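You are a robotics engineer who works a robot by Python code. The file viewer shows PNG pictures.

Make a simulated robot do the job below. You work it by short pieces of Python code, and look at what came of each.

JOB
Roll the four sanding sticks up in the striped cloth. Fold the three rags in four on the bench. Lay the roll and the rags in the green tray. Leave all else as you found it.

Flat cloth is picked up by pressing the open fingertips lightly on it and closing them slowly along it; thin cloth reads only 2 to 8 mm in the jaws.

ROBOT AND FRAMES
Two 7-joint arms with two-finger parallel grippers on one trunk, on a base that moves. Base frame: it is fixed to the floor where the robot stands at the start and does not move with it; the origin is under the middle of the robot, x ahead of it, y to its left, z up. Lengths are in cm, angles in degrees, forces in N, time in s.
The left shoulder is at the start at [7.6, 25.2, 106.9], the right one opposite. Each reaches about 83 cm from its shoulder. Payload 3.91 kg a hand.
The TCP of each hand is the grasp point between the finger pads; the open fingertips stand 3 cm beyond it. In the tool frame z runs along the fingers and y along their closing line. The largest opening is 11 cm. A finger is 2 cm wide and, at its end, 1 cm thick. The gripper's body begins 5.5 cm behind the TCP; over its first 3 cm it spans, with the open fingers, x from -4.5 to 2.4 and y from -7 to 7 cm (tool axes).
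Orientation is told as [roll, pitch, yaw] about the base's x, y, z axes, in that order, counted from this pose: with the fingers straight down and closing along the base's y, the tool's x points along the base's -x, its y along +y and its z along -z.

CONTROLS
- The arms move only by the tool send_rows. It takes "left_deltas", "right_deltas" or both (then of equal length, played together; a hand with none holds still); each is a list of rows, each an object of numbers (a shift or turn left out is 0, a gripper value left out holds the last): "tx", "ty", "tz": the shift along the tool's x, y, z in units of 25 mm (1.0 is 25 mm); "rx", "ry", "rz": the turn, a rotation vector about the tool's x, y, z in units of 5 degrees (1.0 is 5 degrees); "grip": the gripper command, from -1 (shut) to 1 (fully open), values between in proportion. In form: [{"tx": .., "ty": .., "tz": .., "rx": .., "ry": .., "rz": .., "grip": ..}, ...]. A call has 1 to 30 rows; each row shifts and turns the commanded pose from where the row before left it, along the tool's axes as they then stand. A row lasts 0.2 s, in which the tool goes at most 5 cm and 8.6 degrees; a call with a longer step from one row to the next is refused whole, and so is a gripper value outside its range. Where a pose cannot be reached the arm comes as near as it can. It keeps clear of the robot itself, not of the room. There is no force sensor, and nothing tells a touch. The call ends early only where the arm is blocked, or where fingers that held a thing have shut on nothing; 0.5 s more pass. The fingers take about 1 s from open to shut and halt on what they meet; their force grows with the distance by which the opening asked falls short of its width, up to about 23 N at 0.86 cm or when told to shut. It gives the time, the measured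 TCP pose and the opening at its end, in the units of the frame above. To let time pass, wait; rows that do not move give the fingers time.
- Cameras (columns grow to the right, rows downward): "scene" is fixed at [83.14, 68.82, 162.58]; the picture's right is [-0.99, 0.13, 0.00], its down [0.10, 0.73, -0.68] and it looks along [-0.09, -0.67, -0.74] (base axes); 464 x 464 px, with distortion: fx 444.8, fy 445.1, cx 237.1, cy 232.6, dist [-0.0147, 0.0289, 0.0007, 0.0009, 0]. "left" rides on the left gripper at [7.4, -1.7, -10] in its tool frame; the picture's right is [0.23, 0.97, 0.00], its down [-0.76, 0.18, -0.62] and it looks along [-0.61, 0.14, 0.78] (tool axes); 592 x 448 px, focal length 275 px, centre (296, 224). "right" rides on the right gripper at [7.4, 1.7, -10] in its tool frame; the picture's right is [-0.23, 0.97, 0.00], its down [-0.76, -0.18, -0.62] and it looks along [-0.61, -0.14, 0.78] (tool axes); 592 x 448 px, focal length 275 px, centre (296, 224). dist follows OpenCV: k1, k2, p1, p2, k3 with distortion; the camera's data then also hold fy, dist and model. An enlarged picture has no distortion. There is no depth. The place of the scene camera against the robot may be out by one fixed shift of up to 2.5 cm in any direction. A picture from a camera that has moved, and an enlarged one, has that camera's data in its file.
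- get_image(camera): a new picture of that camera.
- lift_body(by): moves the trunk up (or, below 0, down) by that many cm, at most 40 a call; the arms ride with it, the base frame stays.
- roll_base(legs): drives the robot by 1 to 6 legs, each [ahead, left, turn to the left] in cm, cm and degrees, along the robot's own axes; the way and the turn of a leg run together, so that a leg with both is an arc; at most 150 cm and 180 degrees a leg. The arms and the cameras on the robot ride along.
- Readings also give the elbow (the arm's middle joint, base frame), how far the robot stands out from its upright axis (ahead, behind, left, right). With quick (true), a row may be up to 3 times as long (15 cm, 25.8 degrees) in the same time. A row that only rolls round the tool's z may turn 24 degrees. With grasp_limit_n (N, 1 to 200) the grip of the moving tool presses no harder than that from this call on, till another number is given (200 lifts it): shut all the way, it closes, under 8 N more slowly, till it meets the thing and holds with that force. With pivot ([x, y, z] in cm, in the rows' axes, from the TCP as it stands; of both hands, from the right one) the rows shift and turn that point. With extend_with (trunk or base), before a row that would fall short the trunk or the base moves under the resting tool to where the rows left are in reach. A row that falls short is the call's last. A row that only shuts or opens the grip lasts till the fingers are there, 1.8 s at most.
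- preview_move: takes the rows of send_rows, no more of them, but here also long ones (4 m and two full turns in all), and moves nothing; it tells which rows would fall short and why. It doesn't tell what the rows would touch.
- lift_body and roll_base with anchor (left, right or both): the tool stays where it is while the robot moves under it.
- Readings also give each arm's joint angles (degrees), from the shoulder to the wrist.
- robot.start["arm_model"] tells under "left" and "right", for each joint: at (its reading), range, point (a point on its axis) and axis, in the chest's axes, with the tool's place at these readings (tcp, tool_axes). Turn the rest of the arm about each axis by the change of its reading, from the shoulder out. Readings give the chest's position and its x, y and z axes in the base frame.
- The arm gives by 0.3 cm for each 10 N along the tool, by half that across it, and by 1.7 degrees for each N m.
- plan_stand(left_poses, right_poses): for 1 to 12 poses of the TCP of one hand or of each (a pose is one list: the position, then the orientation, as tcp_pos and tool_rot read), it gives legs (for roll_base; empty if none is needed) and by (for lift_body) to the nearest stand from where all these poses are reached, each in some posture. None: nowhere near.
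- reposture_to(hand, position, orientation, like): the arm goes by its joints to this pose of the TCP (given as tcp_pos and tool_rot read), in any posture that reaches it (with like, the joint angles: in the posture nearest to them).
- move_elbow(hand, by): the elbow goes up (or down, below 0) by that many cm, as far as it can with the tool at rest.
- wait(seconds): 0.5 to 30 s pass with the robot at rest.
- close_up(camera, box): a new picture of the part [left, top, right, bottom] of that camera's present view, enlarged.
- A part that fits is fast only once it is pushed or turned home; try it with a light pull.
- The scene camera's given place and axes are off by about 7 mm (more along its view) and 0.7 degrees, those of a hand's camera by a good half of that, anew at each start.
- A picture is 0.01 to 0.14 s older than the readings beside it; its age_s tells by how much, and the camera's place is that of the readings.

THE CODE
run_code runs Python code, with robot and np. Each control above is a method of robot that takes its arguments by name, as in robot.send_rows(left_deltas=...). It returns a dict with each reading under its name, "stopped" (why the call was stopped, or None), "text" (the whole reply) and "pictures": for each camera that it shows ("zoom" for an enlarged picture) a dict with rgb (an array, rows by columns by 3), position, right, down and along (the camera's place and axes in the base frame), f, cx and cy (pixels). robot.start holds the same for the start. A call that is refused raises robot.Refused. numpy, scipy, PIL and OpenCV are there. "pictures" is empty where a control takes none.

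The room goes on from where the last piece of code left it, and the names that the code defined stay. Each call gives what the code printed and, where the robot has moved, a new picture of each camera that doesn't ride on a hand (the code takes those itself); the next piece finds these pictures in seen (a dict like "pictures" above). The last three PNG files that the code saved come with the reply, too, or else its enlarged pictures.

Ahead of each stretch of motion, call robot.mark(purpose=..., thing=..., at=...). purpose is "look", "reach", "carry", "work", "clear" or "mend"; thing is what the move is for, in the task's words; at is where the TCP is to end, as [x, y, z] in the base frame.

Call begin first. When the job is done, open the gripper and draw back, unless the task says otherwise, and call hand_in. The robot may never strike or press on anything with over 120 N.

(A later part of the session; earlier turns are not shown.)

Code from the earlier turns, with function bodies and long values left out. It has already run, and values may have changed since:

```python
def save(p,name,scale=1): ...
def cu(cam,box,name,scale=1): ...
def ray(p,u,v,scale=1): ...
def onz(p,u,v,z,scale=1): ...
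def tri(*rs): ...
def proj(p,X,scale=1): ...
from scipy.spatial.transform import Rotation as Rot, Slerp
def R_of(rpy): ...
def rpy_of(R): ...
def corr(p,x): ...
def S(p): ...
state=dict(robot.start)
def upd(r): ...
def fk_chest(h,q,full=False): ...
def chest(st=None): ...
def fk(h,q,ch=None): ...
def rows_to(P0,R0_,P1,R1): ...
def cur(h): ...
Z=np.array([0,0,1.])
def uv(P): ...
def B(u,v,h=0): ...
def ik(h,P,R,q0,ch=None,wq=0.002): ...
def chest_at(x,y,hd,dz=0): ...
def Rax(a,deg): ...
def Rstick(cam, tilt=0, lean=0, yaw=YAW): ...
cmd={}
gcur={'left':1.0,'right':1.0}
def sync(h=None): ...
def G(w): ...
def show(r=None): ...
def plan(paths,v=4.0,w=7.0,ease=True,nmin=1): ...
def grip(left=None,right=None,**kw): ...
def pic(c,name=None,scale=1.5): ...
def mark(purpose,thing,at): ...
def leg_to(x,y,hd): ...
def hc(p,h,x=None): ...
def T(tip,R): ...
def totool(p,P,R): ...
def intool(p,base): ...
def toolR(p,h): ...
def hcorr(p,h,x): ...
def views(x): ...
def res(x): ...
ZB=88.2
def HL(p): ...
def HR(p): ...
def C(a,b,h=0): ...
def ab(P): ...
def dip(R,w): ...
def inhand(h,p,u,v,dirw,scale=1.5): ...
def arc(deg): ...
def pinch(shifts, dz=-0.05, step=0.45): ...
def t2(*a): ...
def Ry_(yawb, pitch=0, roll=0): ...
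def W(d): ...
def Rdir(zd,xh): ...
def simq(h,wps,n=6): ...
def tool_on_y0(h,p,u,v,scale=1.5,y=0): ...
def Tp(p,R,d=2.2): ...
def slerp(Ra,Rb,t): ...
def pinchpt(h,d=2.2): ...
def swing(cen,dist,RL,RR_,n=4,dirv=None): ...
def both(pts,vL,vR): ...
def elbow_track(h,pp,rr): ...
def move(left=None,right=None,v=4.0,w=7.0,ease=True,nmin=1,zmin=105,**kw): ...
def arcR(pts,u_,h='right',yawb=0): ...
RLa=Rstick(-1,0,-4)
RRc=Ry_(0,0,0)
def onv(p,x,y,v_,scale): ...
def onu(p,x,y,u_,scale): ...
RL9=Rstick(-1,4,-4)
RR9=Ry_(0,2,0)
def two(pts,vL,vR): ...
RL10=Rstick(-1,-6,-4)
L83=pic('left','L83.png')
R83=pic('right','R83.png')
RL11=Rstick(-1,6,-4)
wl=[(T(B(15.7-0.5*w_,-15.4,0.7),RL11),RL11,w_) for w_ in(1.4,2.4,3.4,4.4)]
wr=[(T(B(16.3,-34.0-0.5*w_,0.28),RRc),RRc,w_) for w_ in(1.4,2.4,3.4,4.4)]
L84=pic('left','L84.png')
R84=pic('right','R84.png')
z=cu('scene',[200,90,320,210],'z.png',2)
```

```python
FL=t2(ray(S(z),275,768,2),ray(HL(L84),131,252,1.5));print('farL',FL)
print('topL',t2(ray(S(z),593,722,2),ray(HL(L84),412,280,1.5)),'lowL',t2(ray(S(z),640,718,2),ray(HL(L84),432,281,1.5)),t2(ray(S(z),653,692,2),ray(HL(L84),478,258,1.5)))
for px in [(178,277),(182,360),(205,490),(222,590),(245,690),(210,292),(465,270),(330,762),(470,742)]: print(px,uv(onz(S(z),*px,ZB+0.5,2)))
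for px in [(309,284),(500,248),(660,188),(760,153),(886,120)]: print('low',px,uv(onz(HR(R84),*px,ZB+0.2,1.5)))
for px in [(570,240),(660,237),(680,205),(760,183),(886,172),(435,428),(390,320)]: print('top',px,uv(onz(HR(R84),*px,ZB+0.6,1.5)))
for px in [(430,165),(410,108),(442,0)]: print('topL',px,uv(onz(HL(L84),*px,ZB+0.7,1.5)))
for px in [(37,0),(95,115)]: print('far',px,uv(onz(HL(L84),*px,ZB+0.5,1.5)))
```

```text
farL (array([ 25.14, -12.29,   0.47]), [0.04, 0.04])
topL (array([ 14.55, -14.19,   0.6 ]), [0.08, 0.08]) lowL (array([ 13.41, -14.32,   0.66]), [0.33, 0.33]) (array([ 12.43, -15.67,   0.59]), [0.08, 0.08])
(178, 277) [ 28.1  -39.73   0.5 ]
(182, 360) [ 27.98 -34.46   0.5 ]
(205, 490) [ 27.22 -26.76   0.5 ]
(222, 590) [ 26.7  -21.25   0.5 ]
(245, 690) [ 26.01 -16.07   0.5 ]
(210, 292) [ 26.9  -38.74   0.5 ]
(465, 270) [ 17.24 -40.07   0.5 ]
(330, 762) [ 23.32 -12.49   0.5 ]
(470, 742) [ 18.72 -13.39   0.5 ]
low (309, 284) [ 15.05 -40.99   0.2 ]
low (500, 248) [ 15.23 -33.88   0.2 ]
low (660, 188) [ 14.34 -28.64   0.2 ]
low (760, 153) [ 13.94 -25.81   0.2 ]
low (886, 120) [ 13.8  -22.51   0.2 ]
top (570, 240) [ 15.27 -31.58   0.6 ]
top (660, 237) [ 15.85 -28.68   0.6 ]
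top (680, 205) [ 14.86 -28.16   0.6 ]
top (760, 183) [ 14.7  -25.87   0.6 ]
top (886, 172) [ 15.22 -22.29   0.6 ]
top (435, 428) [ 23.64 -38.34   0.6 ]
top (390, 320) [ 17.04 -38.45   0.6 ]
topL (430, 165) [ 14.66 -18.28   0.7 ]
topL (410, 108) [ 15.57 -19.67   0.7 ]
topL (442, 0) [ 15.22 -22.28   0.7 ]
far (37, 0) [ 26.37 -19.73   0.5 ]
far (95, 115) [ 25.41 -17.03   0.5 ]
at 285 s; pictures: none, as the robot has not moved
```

```python
def Rn(yawb,pitch,roll=0):
    # hand pair frame turned by yawb in the bench; near hand (camera near)
    return Rax(Z,yawb)@Ry_(0,pitch,roll)
def Rf(yawb,pitch,roll=0):
    return Rax(Z,yawb)@Ry_(180,pitch,roll)
RN=Rn(5,20);RF=Rf(5,-5)
RLm=slerp(RL11,RF,0.55);RRm=slerp(RRc,RN,0.6)
wl=[(T(B(13.8,-15.4,3.0),RL11),RL11,4.6),(T(B(22,-18.5,5.5),RLm),RLm,4.6),(T(B(25.6,-25.95,3.0),RF),RF,4.6)]
wr=[(T(B(16.3,-36.2,2.8),RRc),RRc,4.6),(T(B(16.0,-33.5,4.5),RRm),RRm,4.6),(T(B(16.6,-26.75,3.2),RN),RN,4.6)]
simq('left',wl);simq('right',wr)
print(move(left=wl,right=wr,v=2.5,dry=True))
RN2=Rn(0,20,-18);RF2=Rf(0,-5,-18)
wl2=wl+[(T(B(25.6,-25.95,1.0),RF),RF),(T(B(26,-22,15),RF),RF),(T(B(27.5,-13,13),RF),RF),(T(B(27.5,-2,1.5),RF2),RF2)]
wr2=wr+[(T(B(16.6,-26.75,1.0),RN),RN),(T(B(17,-22.8,15),RN),RN),(T(B(18.5,-13.8,13),RN),RN),(T(B(18.5,-2,1.5),RN2),RN2)]
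print(move(left=wl2,right=wr2,v=2.5,dry=True))
simq('left',wl2);simq('right',wr2)
```

```text
left [ 140.   22. -100.  113.  -81.   77.   -1.] 0.0 elb [ 7. 16. 29.] wr [ 11. -14.  25.]
left [ 141.    9. -102.   83.  -70.   84.   32.] 0.0 elb [ 9.  9. 30.] wr [ 22. -19.  28.]
left [ 136.   -9. -106.   51.  -63.   88.   62.] 0.0 elb [ 9. -1. 26.] wr [ 28. -26.  25.]
right [ 131.   43.  -91.  114.  -82.   92. -109.] 0.0 elb [  4. -64.  23.] wr [ 16. -36.  25.]
right [ 133.   42.  -90.  122.  -90.   89. -102.] 0.0 elb [  4. -64.  24.] wr [ 11. -34.  26.]
right [ 132.   31.  -92.  123. -101.   87.  -92.] 0.0 elb [  7. -58.  24.] wr [  9. -27.  24.]
left elbow min z 114.5 end [ 55.  -2. 115.] q [ 136.   -9. -106.   51.  -63.   88.   62.]
right elbow min z 111.4 end [ 47. -59. 113.] q [ 132.   31.  -92.  123. -101.   87.  -92.]
PREVIEW 17 rows: every row is in reach
True
left elbow min z 112.2 end [ 55.  23. 112.] q [ 133.   36. -102.   81.  -64.   77.   42.]
right elbow min z 109.4 end [ 51. -29. 109.] q [ 126.  -22.  -90.   66. -107.  103.  -92.]
PREVIEW 35 rows: right hand would fall short: row 16, 17, 18 (row 16: the arm would meet the robot's body; short by 3.7 cm and 4.0 degrees; no clear posture reaches the last pose from here; it does with the base 7.1 cm ahead and 7.1 to the left and the trunk moved by 15.0; with extend_with the robot looks for a place from which the rows are in reach)
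False
left [ 140.   22. -100.  113.  -81.   77.   -1.] 0.0 elb [ 7. 16. 29.] wr [ 11. -14.  25.]
left [ 141.    9. -102.   83.  -70.   84.   32.] 0.0 elb [ 9.  9. 30.] wr [ 22. -19.  28.]
left [ 136.   -9. -106.   51.  -63.   88.   62.] 0.0 elb [ 9. -1. 26.] wr [ 28. -26.  25.]
left [ 134.   -9. -107.   52.  -64.   86.   62.] 0.0 elb [ 9. -1. 25.] wr [ 28. -26.  23.]
left [ 146.   -6. -101.   48.  -59.   99.   58.] 0.0 elb [ 7.  1. 32.] wr [ 28. -22.  37.]
left [ 145.    9. -103.   61.  -61.   96.   56.] 0.0 elb [ 8.  9. 32.] wr [ 29. -13.  35.]
left [ 133.   36. -102.   81.  -64.   77.   42.] 0.0 elb [ 5. 24. 24.] wr [29.  5. 22.]
right [ 131.   43.  -91.  114.  -82.   92. -109.] 0.0 elb [  4. -64.  23.] wr [ 16. -36.  25.]
right [ 133.   42.  -90.  122.  -90.   89. -102.] 0.0 elb [  4. -64.  24.] wr [ 11. -34.  26.]
right [ 132.   31.  -92.  123. -101.   87.  -92.] 0.0 elb [  7. -58.  24.] wr [  9. -27.  24.]
right [ 130.   31.  -94.  123. -104.   86.  -91.] 0.0 elb [  7. -58.  23.] wr [  9. -27.  22.]
right [142.  23. -83. 111. -87.  95. -97.] 0.0 elb [  7. -54.  31.] wr [ 10. -23.  36.]
right [141.   8. -86.  97. -90.  93. -95.] 0.0 elb [  9. -45.  30.] wr [ 11. -14.  34.]
right [ 126.  -22.  -90.   66. -107.  103.  -92.] 1.71 elb [  7. -28.  21.] wr [11.  2. 21.]
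at 285 s; pictures: scene
```

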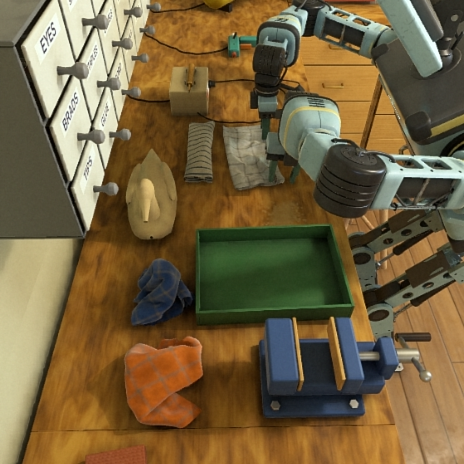

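```python
RN2=Rn(0,20,22);RF2=Rf(0,-5,22);RN3=Rn(0,20,35);RF3=Rf(0,-5,35)
wl2=wl+[(T(B(25.6,-25.95,1.0),RF),RF),(T(B(26,-22,15),RF),RF),(T(B(27.5,1.5,14.5),RF2),RF2),(T(B(27.5,-11.5,1.5),RF3),RF3)]
wr2=wr+[(T(B(16.6,-26.75,1.0),RN),RN),(T(B(17,-22.8,15),RN),RN),(T(B(18.5,1.5,14.5),RN2),RN2),(T(B(18.5,-11.5,1.5),RN3),RN3)]
print(move(left=wl2,right=wr2,v=2.5,dry=True))
simq('left',wl2);simq('right',wr2)
```

```text
left elbow min z 113.6 end [ 56.  -3. 114.] q [ 135.  -10. -119.   50.  -76.  107.   51.]
right elbow min z 105.7 end [ 50. -55. 106.] q [ 118.   25.  -88.  114. -111.   57.  -92.]
PREVIEW 41 rows: every row is in reach
True
left [ 140.   22. -100.  113.  -81.   77.   -1.] 0.0 elb [ 7. 16. 29.] wr [ 11. -14.  25.]
left [ 141.    9. -102.   83.  -70.   84.   32.] 0.0 elb [ 9.  9. 30.] wr [ 22. -19.  28.]
left [ 136.   -9. -106.   51.  -63.   88.   62.] 0.0 elb [ 9. -1. 26.] wr [ 28. -26.  25.]
left [ 134.   -9. -107.   52.  -64.   86.   62.] 0.0 elb [ 9. -1. 25.] wr [ 28. -26.  23.]
left [ 146.   -6. -101.   48.  -59.   99.   58.] 0.0 elb [ 7.  1. 32.] wr [ 28. -22.  37.]
left [ 151.   16. -113.   69.  -71.  107.   43.] 0.0 elb [ 6. 14. 34.] wr [29. -7. 35.]
left [ 135.  -10. -119.   50.  -76.  107.   51.] 0.0 elb [ 9. -2. 25.] wr [ 29. -24.  19.]
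right [ 131.   43.  -91.  114.  -82.   92. -109.] 0.0 elb [  4. -64.  23.] wr [ 16. -36.  25.]
right [ 133.   42.  -90.  122.  -90.   89. -102.] 0.0 elb [  4. -64.  24.] wr [ 11. -34.  26.]
right [ 132.   31.  -92.  123. -101.   87.  -92.] 0.0 elb [  7. -58.  24.] wr [  9. -27.  24.]
right [ 130.   31.  -94.  123. -104.   86.  -91.] 0.0 elb [  7. -58.  23.] wr [  9. -27.  22.]
right [142.  23. -83. 111. -87.  95. -97.] 0.0 elb [  7. -54.  31.] wr [ 10. -23.  36.]
right [137.  -6. -81.  82. -95.  77. -93.] 0.0 elb [  9. -37.  28.] wr [12. -7. 34.]
right [ 118.   25.  -88.  114. -111.   57.  -92.] 0.0 elb [  9. -55.  17.] wr [ 12. -24.  18.]
at 285 s; pictures: scene
```

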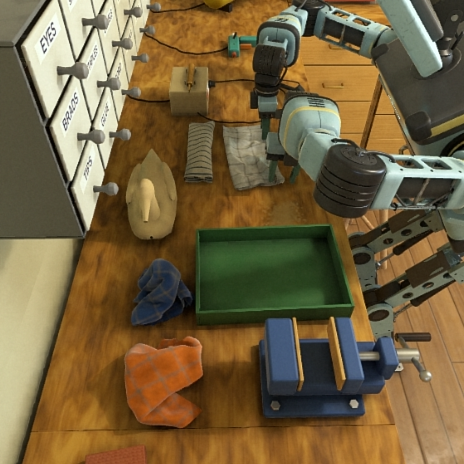

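```python
mark('reach','grey rag',wl[-1][0])
move(left=wl,right=wr,v=2.5,zmin=100)
L85=pic('left','L85.png');R85=pic('right','R85.png');z=cu('scene',[200,90,320,210],'z.png',2)
```

```text
left 17 rows; err [-0.06  0.09  0.07] 0.47 uvh [ 25.79 -25.85   6.06] w 4.7
right 17 rows; err [ 0.   -0.03 -0.03] 0.36 uvh [ 15.58 -26.87   5.99] w 4.74
elbows [ 55.  -2. 115.] [ 47. -59. 113.]
at 289 s; pictures: scene, L85.png, R85.png, z.png
```

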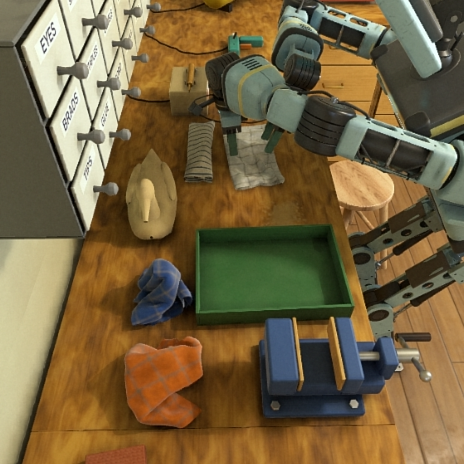

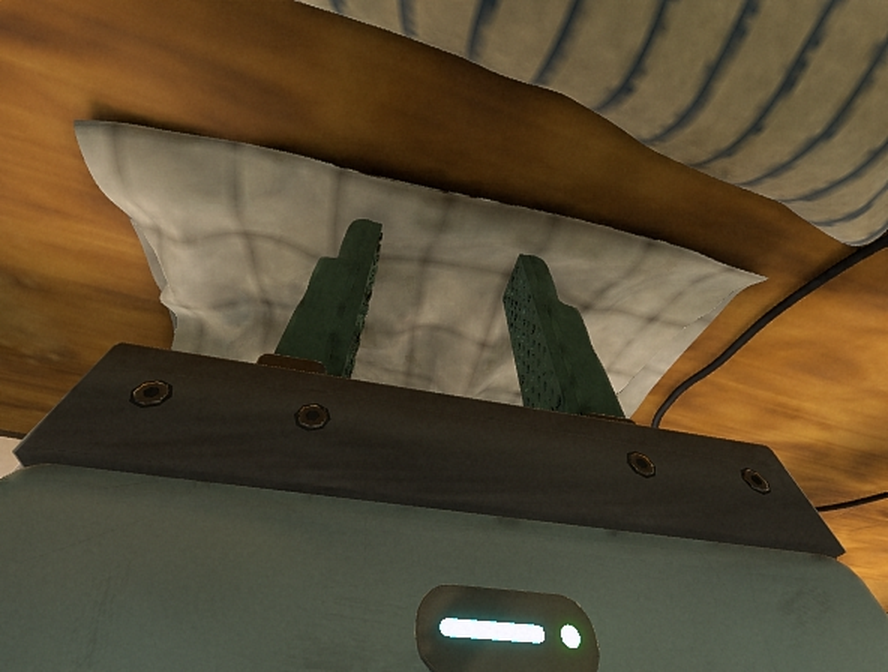

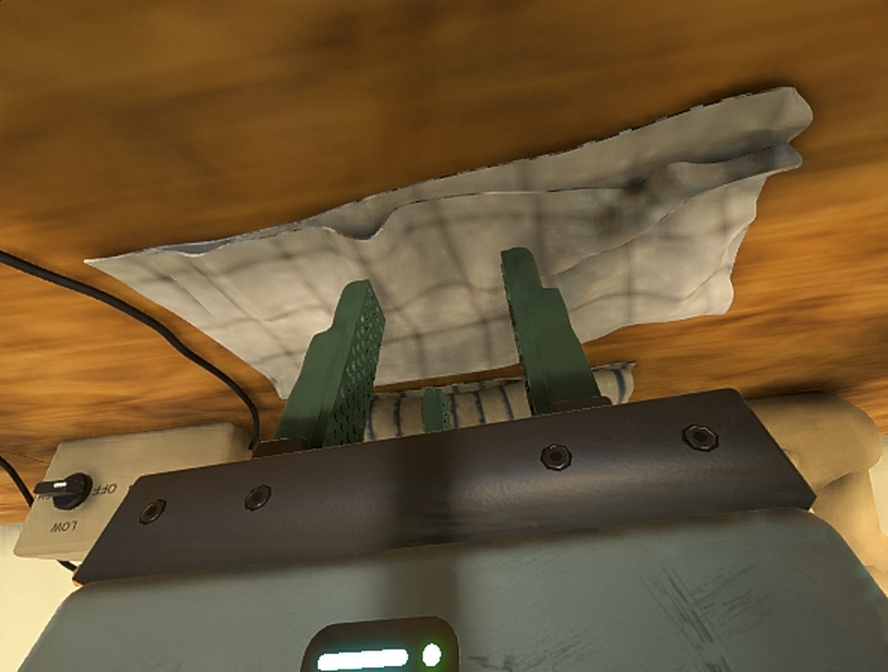

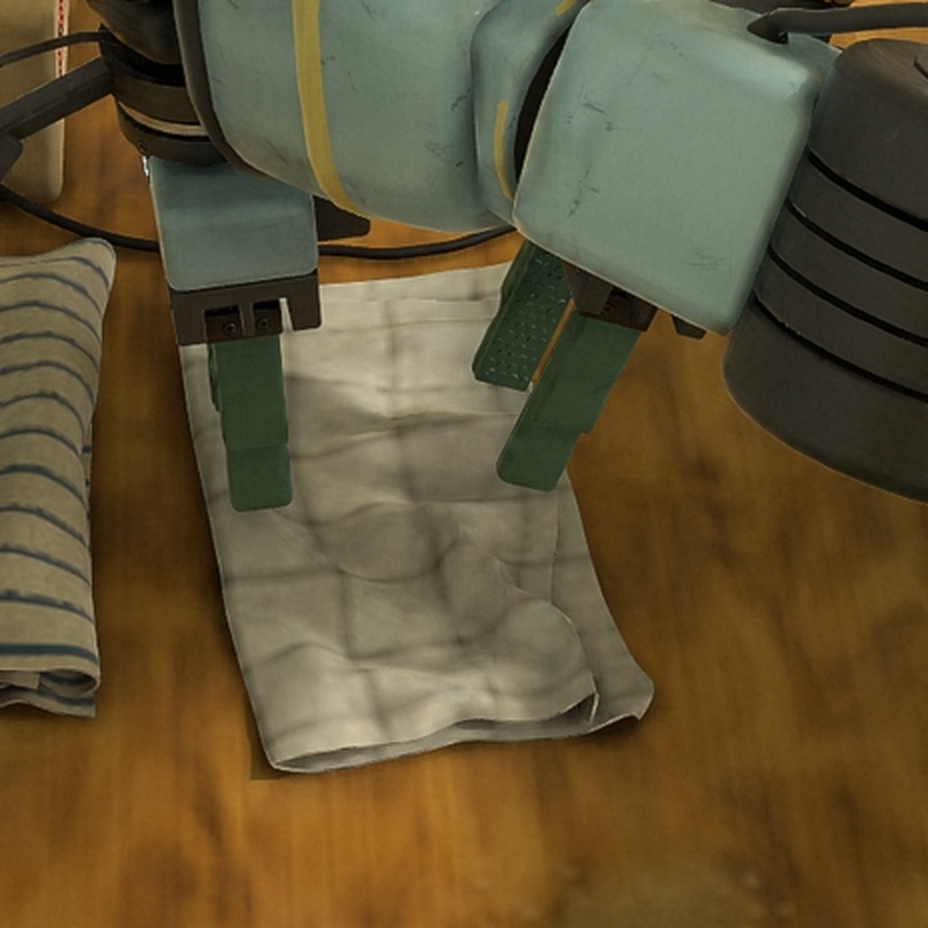

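```python
mark('reach','grey rag',T(B(25.6,-25.95,0.27),RF))
move(left=[(T(B(25.6,-25.95,0.25),RF),RF,4.7)],right=[(T(B(17.0,-26.7,0.45),RN),RN,4.7)],v=0.9,zmin=100)
L86=pic('left','L86.png');R86=pic('right','R86.png')
```

```text
left 6 rows; err [-0.1   0.1   0.11] 0.42 uvh [ 25.75 -25.84   3.35] w 4.4
right 6 rows; err [-0.1  -0.07  0.26] 0.19 uvh [ 15.88 -26.87   3.53] w 4.62
elbows [ 56.  -2. 113.] [ 48. -59. 111.]
at 291 s; pictures: scene, L86.png, R86.png
```

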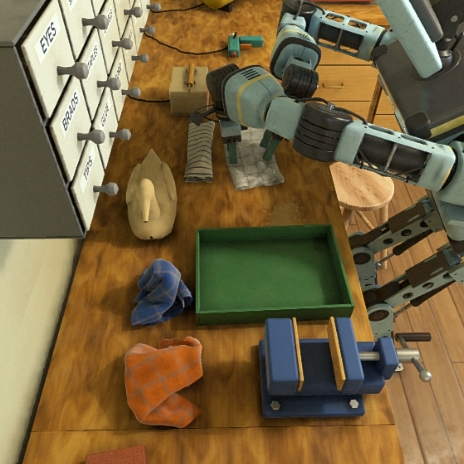

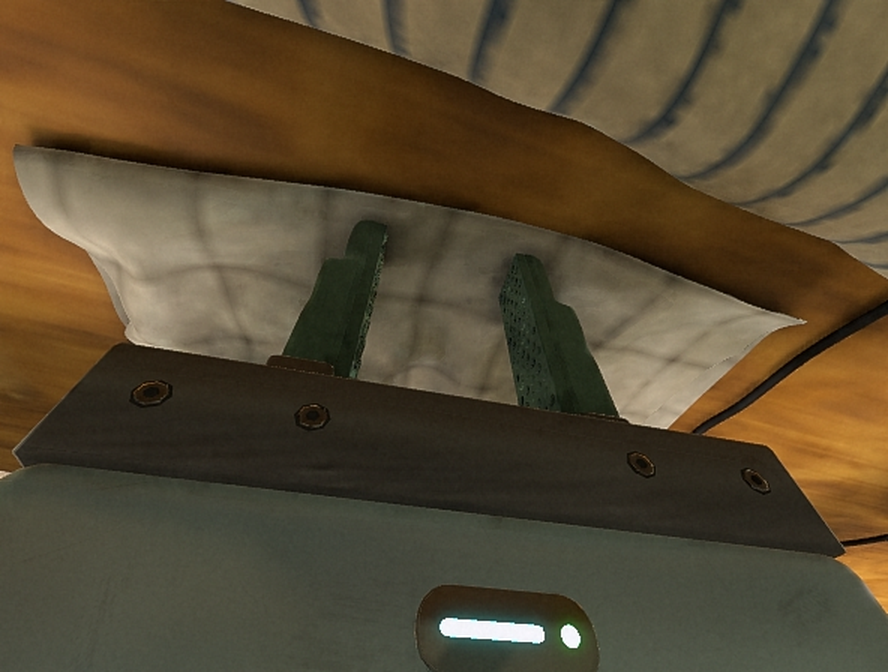

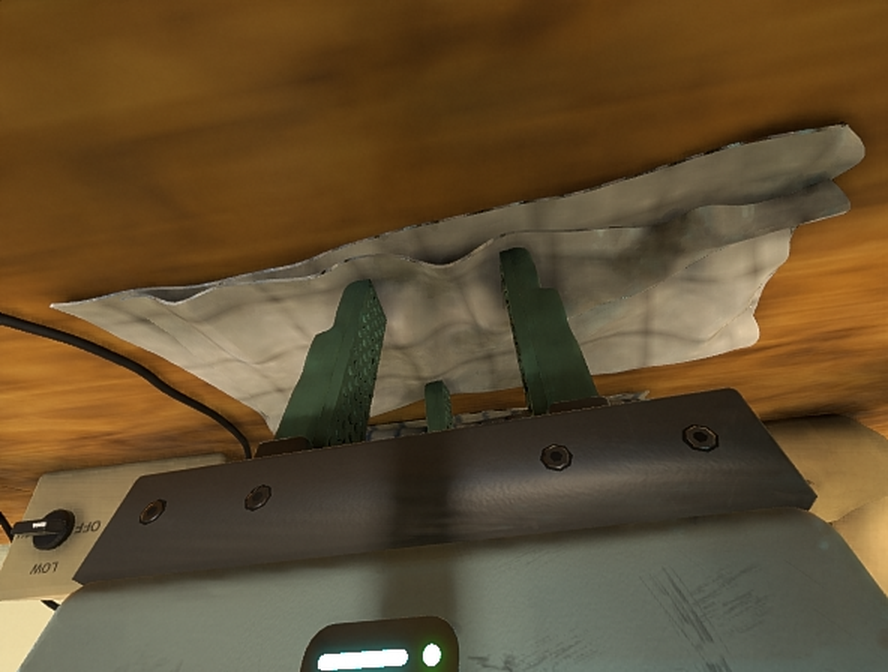

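```python
def pinch(shifts,dz=-0.05,step=0.45):
    w0={h:(gcur[h]+1)*5.5 for h in shifts};n=int(max(w0.values())/step);n=max(1,min(n,int(min(w0.values())/0.33)))
    a={}
    for h,s_ in shifts.items():
        P,R=cmd[h];rows=[];p0=P;d=dz[h] if isinstance(dz,dict) else dz
        for i in range(1,n+1):
            p=P+np.array(s_,float)*i/n+[0,0,d];row={k:float(x) for k,x in rows_to(p0,R,p,R).items()};row['grip']=G(w0[h]*(1-i/n));rows.append(row);p0=p
        rows.append({'grip':-1.0});a[h+'_deltas']=rows;cmd[h]=(p0,R);gcur[h]=-1.0
    r=upd(robot.send_rows(**a))
    for h in shifts: print(h,'err',cur(h)[0]-cmd[h][0],'w',state[h+'_gripper_width'],r['stopped'])
pinch({'left':[0,0,0],'right':[0,0,0]},dz={'left':-0.15,'right':0.0})
L87=pic('left','L87.png');R87=pic('right','R87.png');z=cu('scene',[200,90,320,210],'z.png',2)
```

```text
left err [-0.1   0.11  0.19] w 0.26 None
right err [-0.07 -0.03  0.26] w 0.78 None
at 295 s; pictures: scene, L87.png, R87.png, z.png
```

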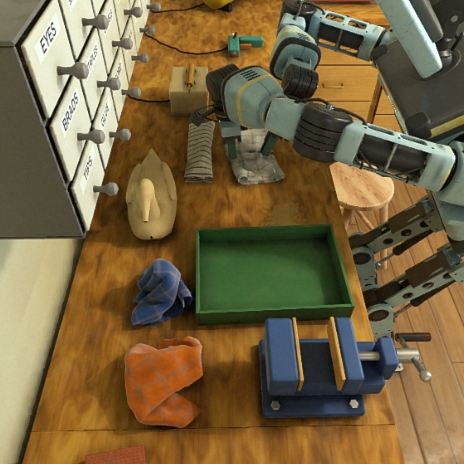

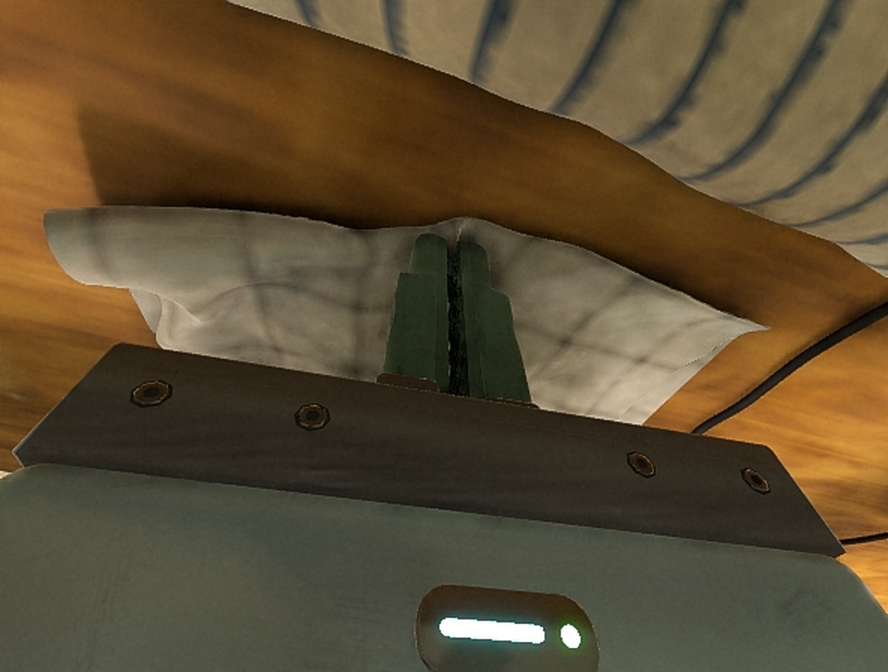

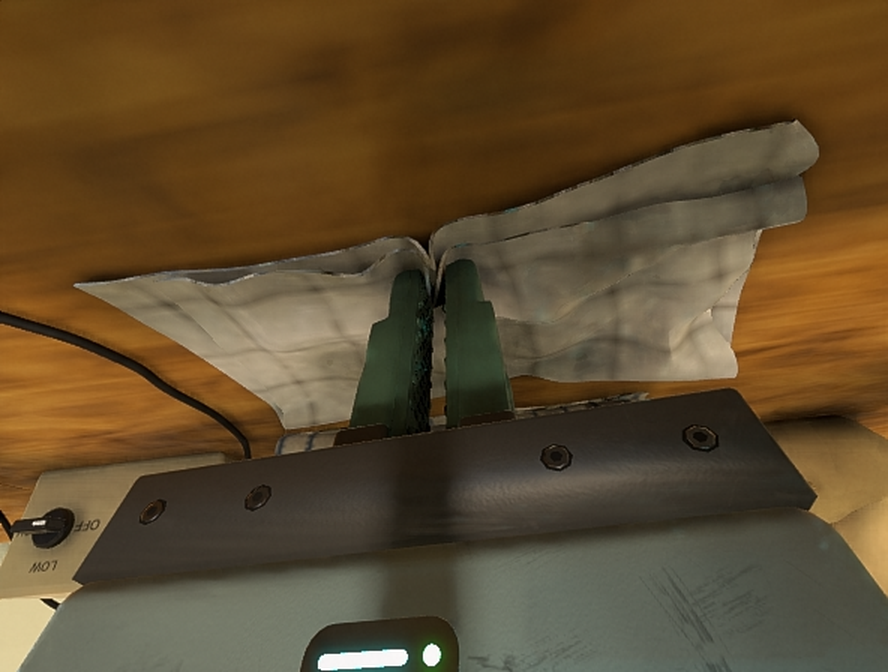

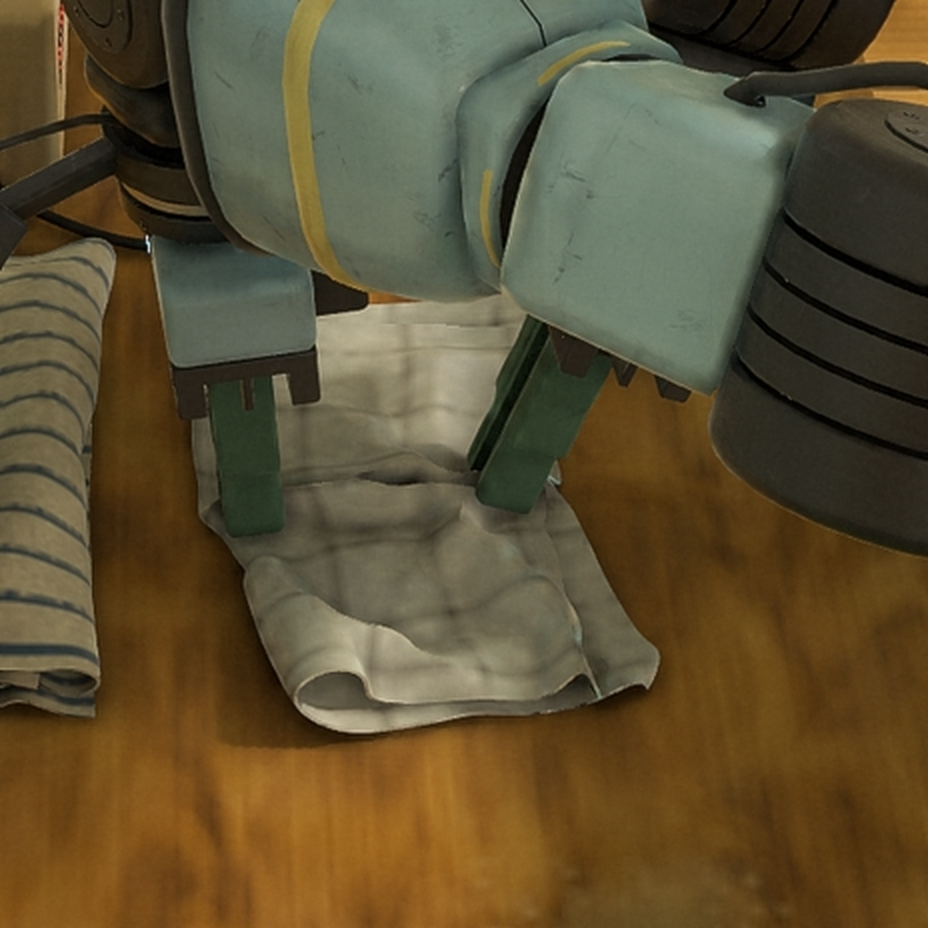

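```python
RN2=Rn(0,20,18);RF2=Rf(0,-5,18)
wl=[(T(B(25.6,-25.95,6),RF),RF),(T(B(25.8,-24.5,13.5),RF),RF),(T(B(26.5,-14,15.5),slerp(RF,RF2,.5)),slerp(RF,RF2,.5)),(T(B(27.3,1.0,15.0),RF2),RF2)]
wr=[(T(B(16.9,-26.7,6.2),RN),RN),(T(B(17.1,-25.2,13.7),RN),RN),(T(B(17.8,-14.4,15.7),slerp(RN,RN2,.5)),slerp(RN,RN2,.5)),(T(B(18.55,1.0,15.2),RN2),RN2)]
print(move(left=wl,right=wr,v=2.2,dry=True))
mark('work','grey rag',wl[2][0])
move(left=wl[:2],right=wr[:2],v=2.0,zmin=100)
L88=pic('left','L88.png');R88=pic('right','R88.png');z=cu('scene',[200,90,320,210],'z.png',2)
```

```text
left elbow min z 114.3 end [ 54.  14. 122.] q [ 151.   18. -111.   69.  -69.  107.   43.]
right elbow min z 112.7 end [ 51. -37. 118.] q [140.  -8. -82.  79. -92.  80. -94.]
PREVIEW 20 rows: every row is in reach
True
left 9 rows; err [-0.04  0.11  0.09] 0.48 uvh [ 26.   -24.37  16.58] w 0.26
right 9 rows; err [ 0.02 -0.08  0.11] 0.31 uvh [ 16.1  -25.37  16.63] w 0.78
elbows [ 54.  -3. 119.] [ 47. -57. 118.]
at 298 s; pictures: scene, L88.png, R88.png, z.png
```

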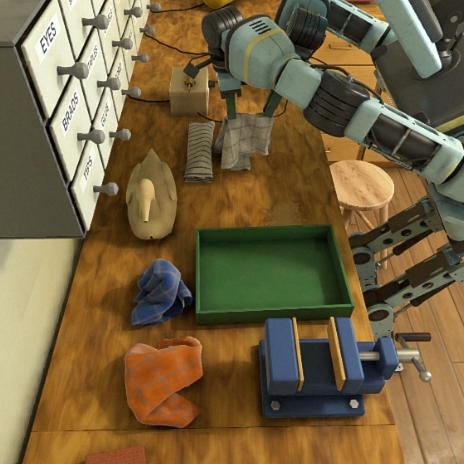

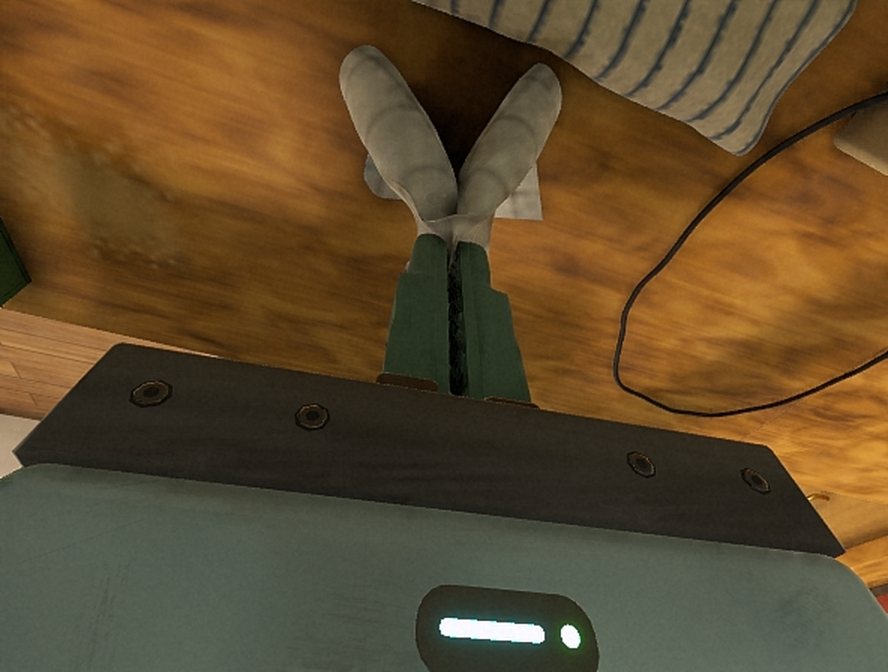

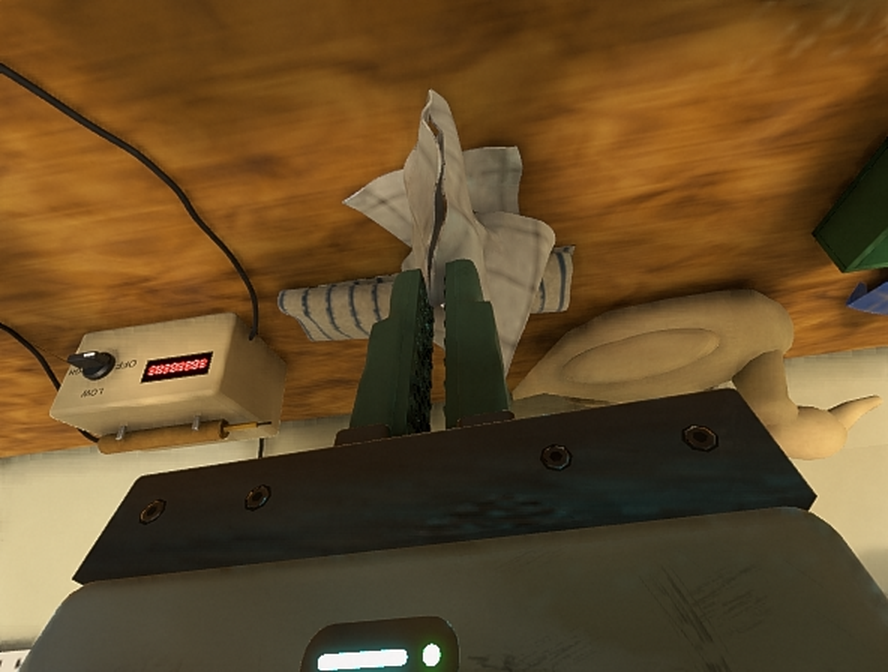

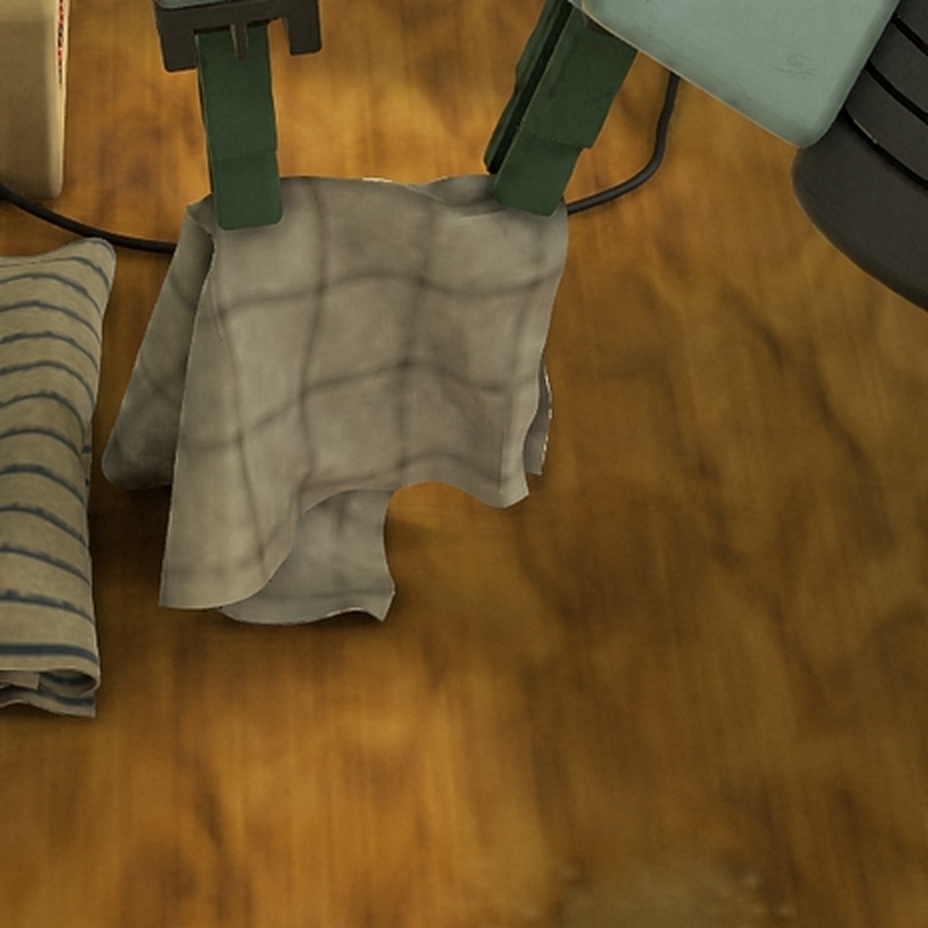

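```python
print('closedL',t2(ray(S(z),160,605,2),ray(HL(L88),360,47,1.5)))
print('closedR',t2(ray(S(z),104,470,2),ray(HL(L88),548,64,1.5)))
print('C',t2(ray(S(z),384,620,2),ray(HR(R88),519,148,1.5)))
print('D',t2(ray(HL(L88),541,218,1.5),ray(HR(R88),345,203,1.5)))
print('A',t2(ray(S(z),525,495,2),ray(HR(R88),432,90,1.5)))
print('B',t2(ray(S(z),541,474,2),ray(HR(R88),422,120,1.5)))
z2=cu('right',[210,40,390,220],'z2.png',1.5)
z3=cu('left',[200,15,400,175],'z3.png',1.5)
```

```text
closedL (array([ 28.63, -18.85,   1.9 ]), [0.16, 0.16])
closedR (array([ 30.66, -28.13,   0.39]), [0.12, 0.12])
C (array([ 21.27, -19.92,   0.27]), [0.06, 0.06])
D (array([ 22.8 , -31.59,   0.93]), [0.11, 0.11])
A (array([ 16.19, -24.67,   1.81]), [0.03, 0.03])
B (array([ 16.22, -25.04,   2.99]), [0.72, 0.72])
at 298 s; pictures: z2.png, z3.png
```

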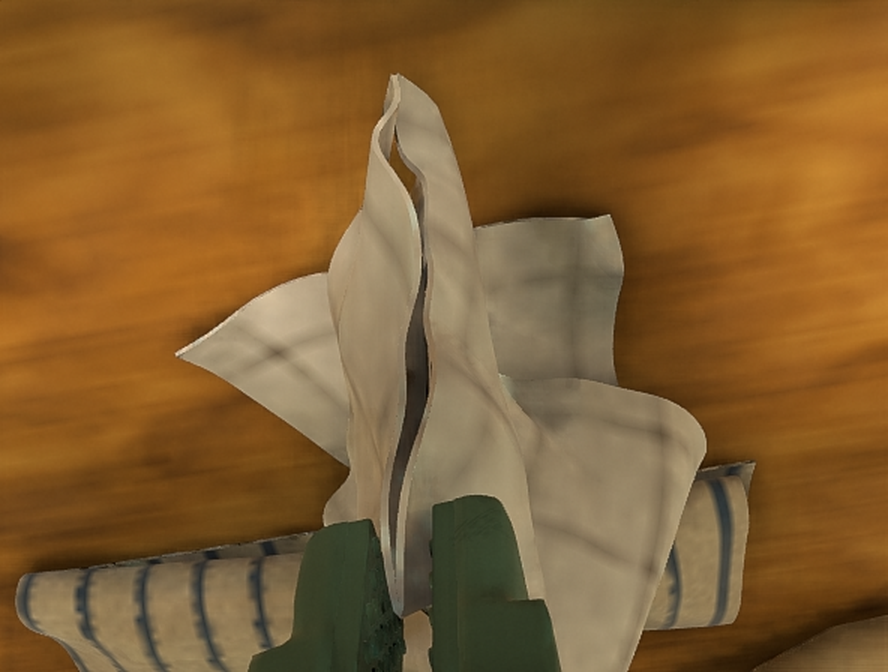

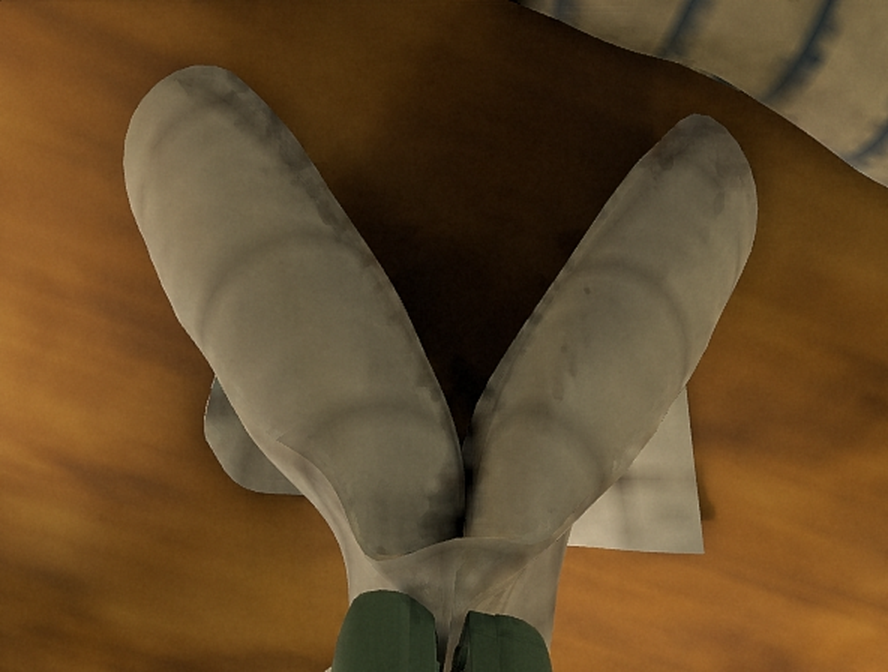

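```python
wl=[(T(B(27.2,-24.6,11),RF),RF),(T(B(27.6,-25.0,6),RF),RF),(T(B(27.6,-25.3,1.0),RF),RF)]
wr=[(T(B(18.5,-25.3,11.2),RN),RN),(T(B(18.9,-25.7,6.2),RN),RN),(T(B(18.9,-26.05,1.3),RN),RN)]
mark('mend','grey rag',wl[-1][0])
move(left=wl[:2],right=wr[:2],v=0.9,zmin=100)
L89=pic('left','L89.png');R89=pic('right','R89.png');z=cu('scene',[200,90,320,210],'z.png',2)
```

```text
left 11 rows; err [-0.1   0.16  0.03] 0.53 uvh [ 27.75 -24.83   9.02] w 0.26
right 11 rows; err [-0.03 -0.07  0.05] 0.32 uvh [ 17.86 -25.86   9.07] w 0.78
elbows [ 56.  -3. 113.] [ 48. -58. 114.]
at 301 s; pictures: scene, L89.png, R89.png, z.png
```

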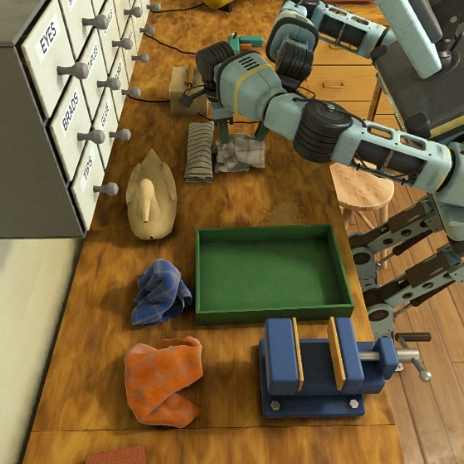

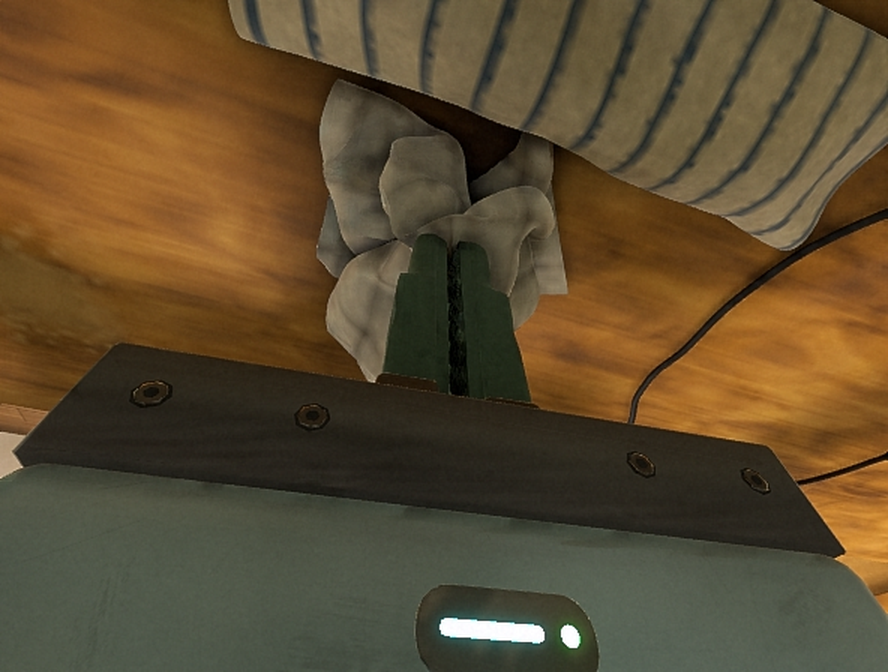

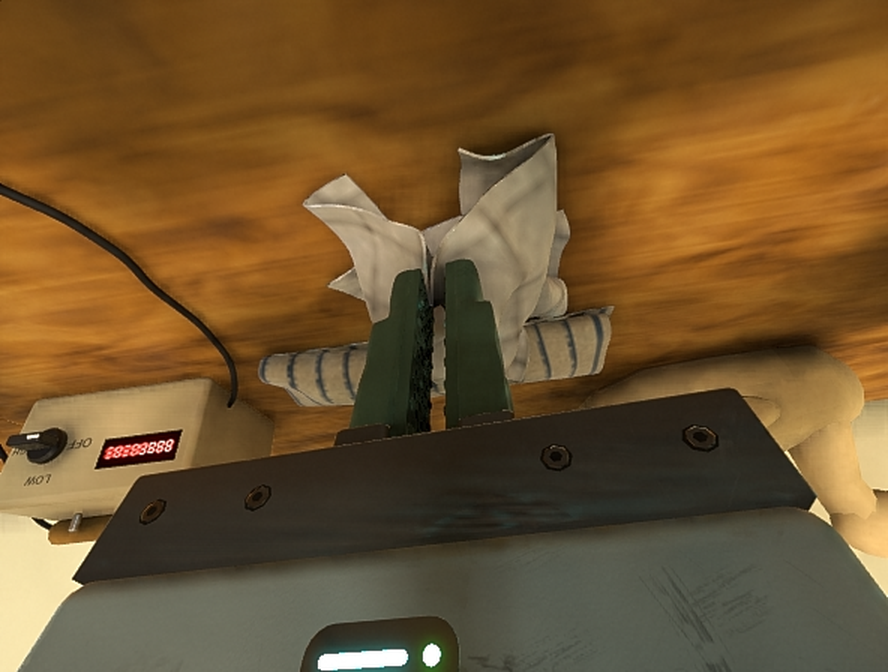

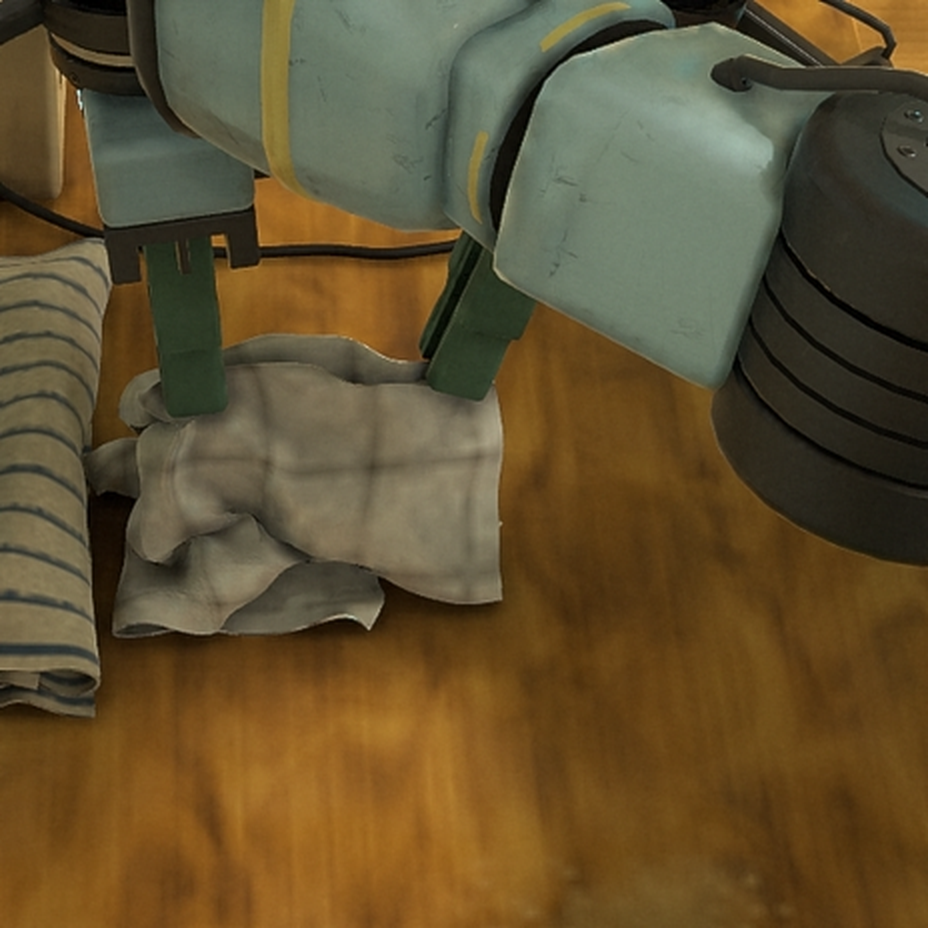

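```python
d=np.array([-0.35,0.94,0])
RRh=Rdir([0.12,0.28,-1],d)
RLg=Rdir([0.35,-0.94,-0.25],[0,0,1])
RLm=slerp(RF,RLg,0.3);RRm=slerp(RN,RRh,0.3)
wl=[(T(B(27.6,-25,6.2),RF),RF,2.5),(T(B(27.3,-22.5,10),RF),RF,3),(T(B(24,-12,16),RLm),RLm,4),(T(B(17.5,-16.5,20.5),RLg),RLg,5)]
wr=[(T(B(18.9,-25.7,6.2),RN),RN),(T(B(18.5,-26.5,7),RN),RN),(T(B(18.5,-28.5,16),RRm),RRm),(T(B(22,-29,30),RRh),RRh)]
simq('left',wl);simq('right',wr)
print(move(left=wl,right=wr,v=3,dry=True))
print(np.degrees(Rot.from_matrix(RF.T@RLg).magnitude()))
```

```text
left [132. -11. -91.  42. -76.  98.  58.] 0.0 elb [ 9. -2. 25.] wr [ 30. -25.  28.]
left [136.  -6. -90.  47. -74. 101.  59.] 0.0 elb [ 9.  0. 27.] wr [ 29. -22.  32.]
left [138.  30. -81.  97. -81.  85.  55.] 0.0 elb [ 6. 21. 28.] wr [19. -6. 36.]
left [115.  52. -69. 127. -94.  30.  11.] 0.0 elb [-0. 31. 17.] wr [10.  4. 26.]
right [135.  29. -90. 116. -96.  88. -97.] 0.0 elb [  7. -57.  26.] wr [ 11. -26.  27.]
right [136.  30. -90. 117. -95.  88. -97.] 0.0 elb [  7. -58.  26.] wr [ 11. -27.  28.]
right [143.  32. -83. 108. -80.  95. -85.] 0.0 elb [  5. -59.  30.] wr [ 13. -30.  37.]
right [153.  27. -79.  78. -64. 102. -51.] 0.0 elb [  4. -56.  35.] wr [ 19. -35.  51.]
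left elbow min z 105.4 end [ 50.  31. 105.] q [115.  52. -68. 127. -94.  30.  11.]
right elbow min z 114.3 end [ 44. -56. 123.] q [153.  27. -80.  78. -63. 102. -51.]
PREVIEW 20 rows: every row is in reach
True
105.54930978167182
at 301 s; pictures: scene
```

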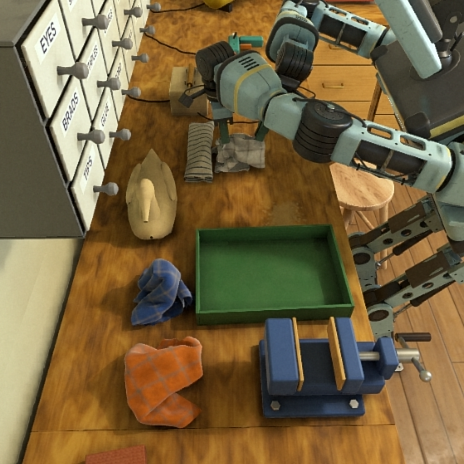

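```python
RLg=Rdir([0.35,-0.94,-0.65],[0,0,1]);RLm=slerp(RF,RLg,0.3)
wl=[(T(B(27.6,-25,6.2),RF),RF,2.5),(T(B(27.3,-22.5,10),RF),RF,3),(T(B(24,-12,18),RLm),RLm,4),(T(B(18,-16.5,24.5),RLg),RLg,5)]
wr=[(T(B(18.9,-25.7,6.2),RN),RN),(T(B(18.5,-26.5,7),RN),RN),(T(B(18.5,-28.5,17),RRm),RRm),(T(B(22,-29,32),RRh),RRh)]
if move(left=wl,right=wr,v=3,dry=True):
    mark('mend','grey rag',wr[-1][0])
    move(left=wl,right=wr,v=3,zmin=108)
    L90=pic('left','L90.png');R90=pic('right','R90.png');z=cu('scene',[180,20,340,180],'z.png',2)
```

```text
left elbow min z 110.4 end [ 53.  26. 110.] q [126.  42. -62. 116. -81.  59.   9.]
right elbow min z 114.3 end [ 44. -55. 125.] q [155.  26. -79.  73. -63. 104. -53.]
PREVIEW 19 rows: every row is in reach
left 19 rows; err [-0.11  0.08  0.14] 0.21 uvh [ 17.   -14.07  26.27] w 5.03
right 19 rows; err [ 0.04 -0.08  0.03] 0.4 uvh [ 21.71 -29.88  34.9 ] w 0.3
elbows [ 53.  27. 111.] [ 44. -55. 124.]
at 308 s; pictures: scene, L90.png, R90.png, z.png
```

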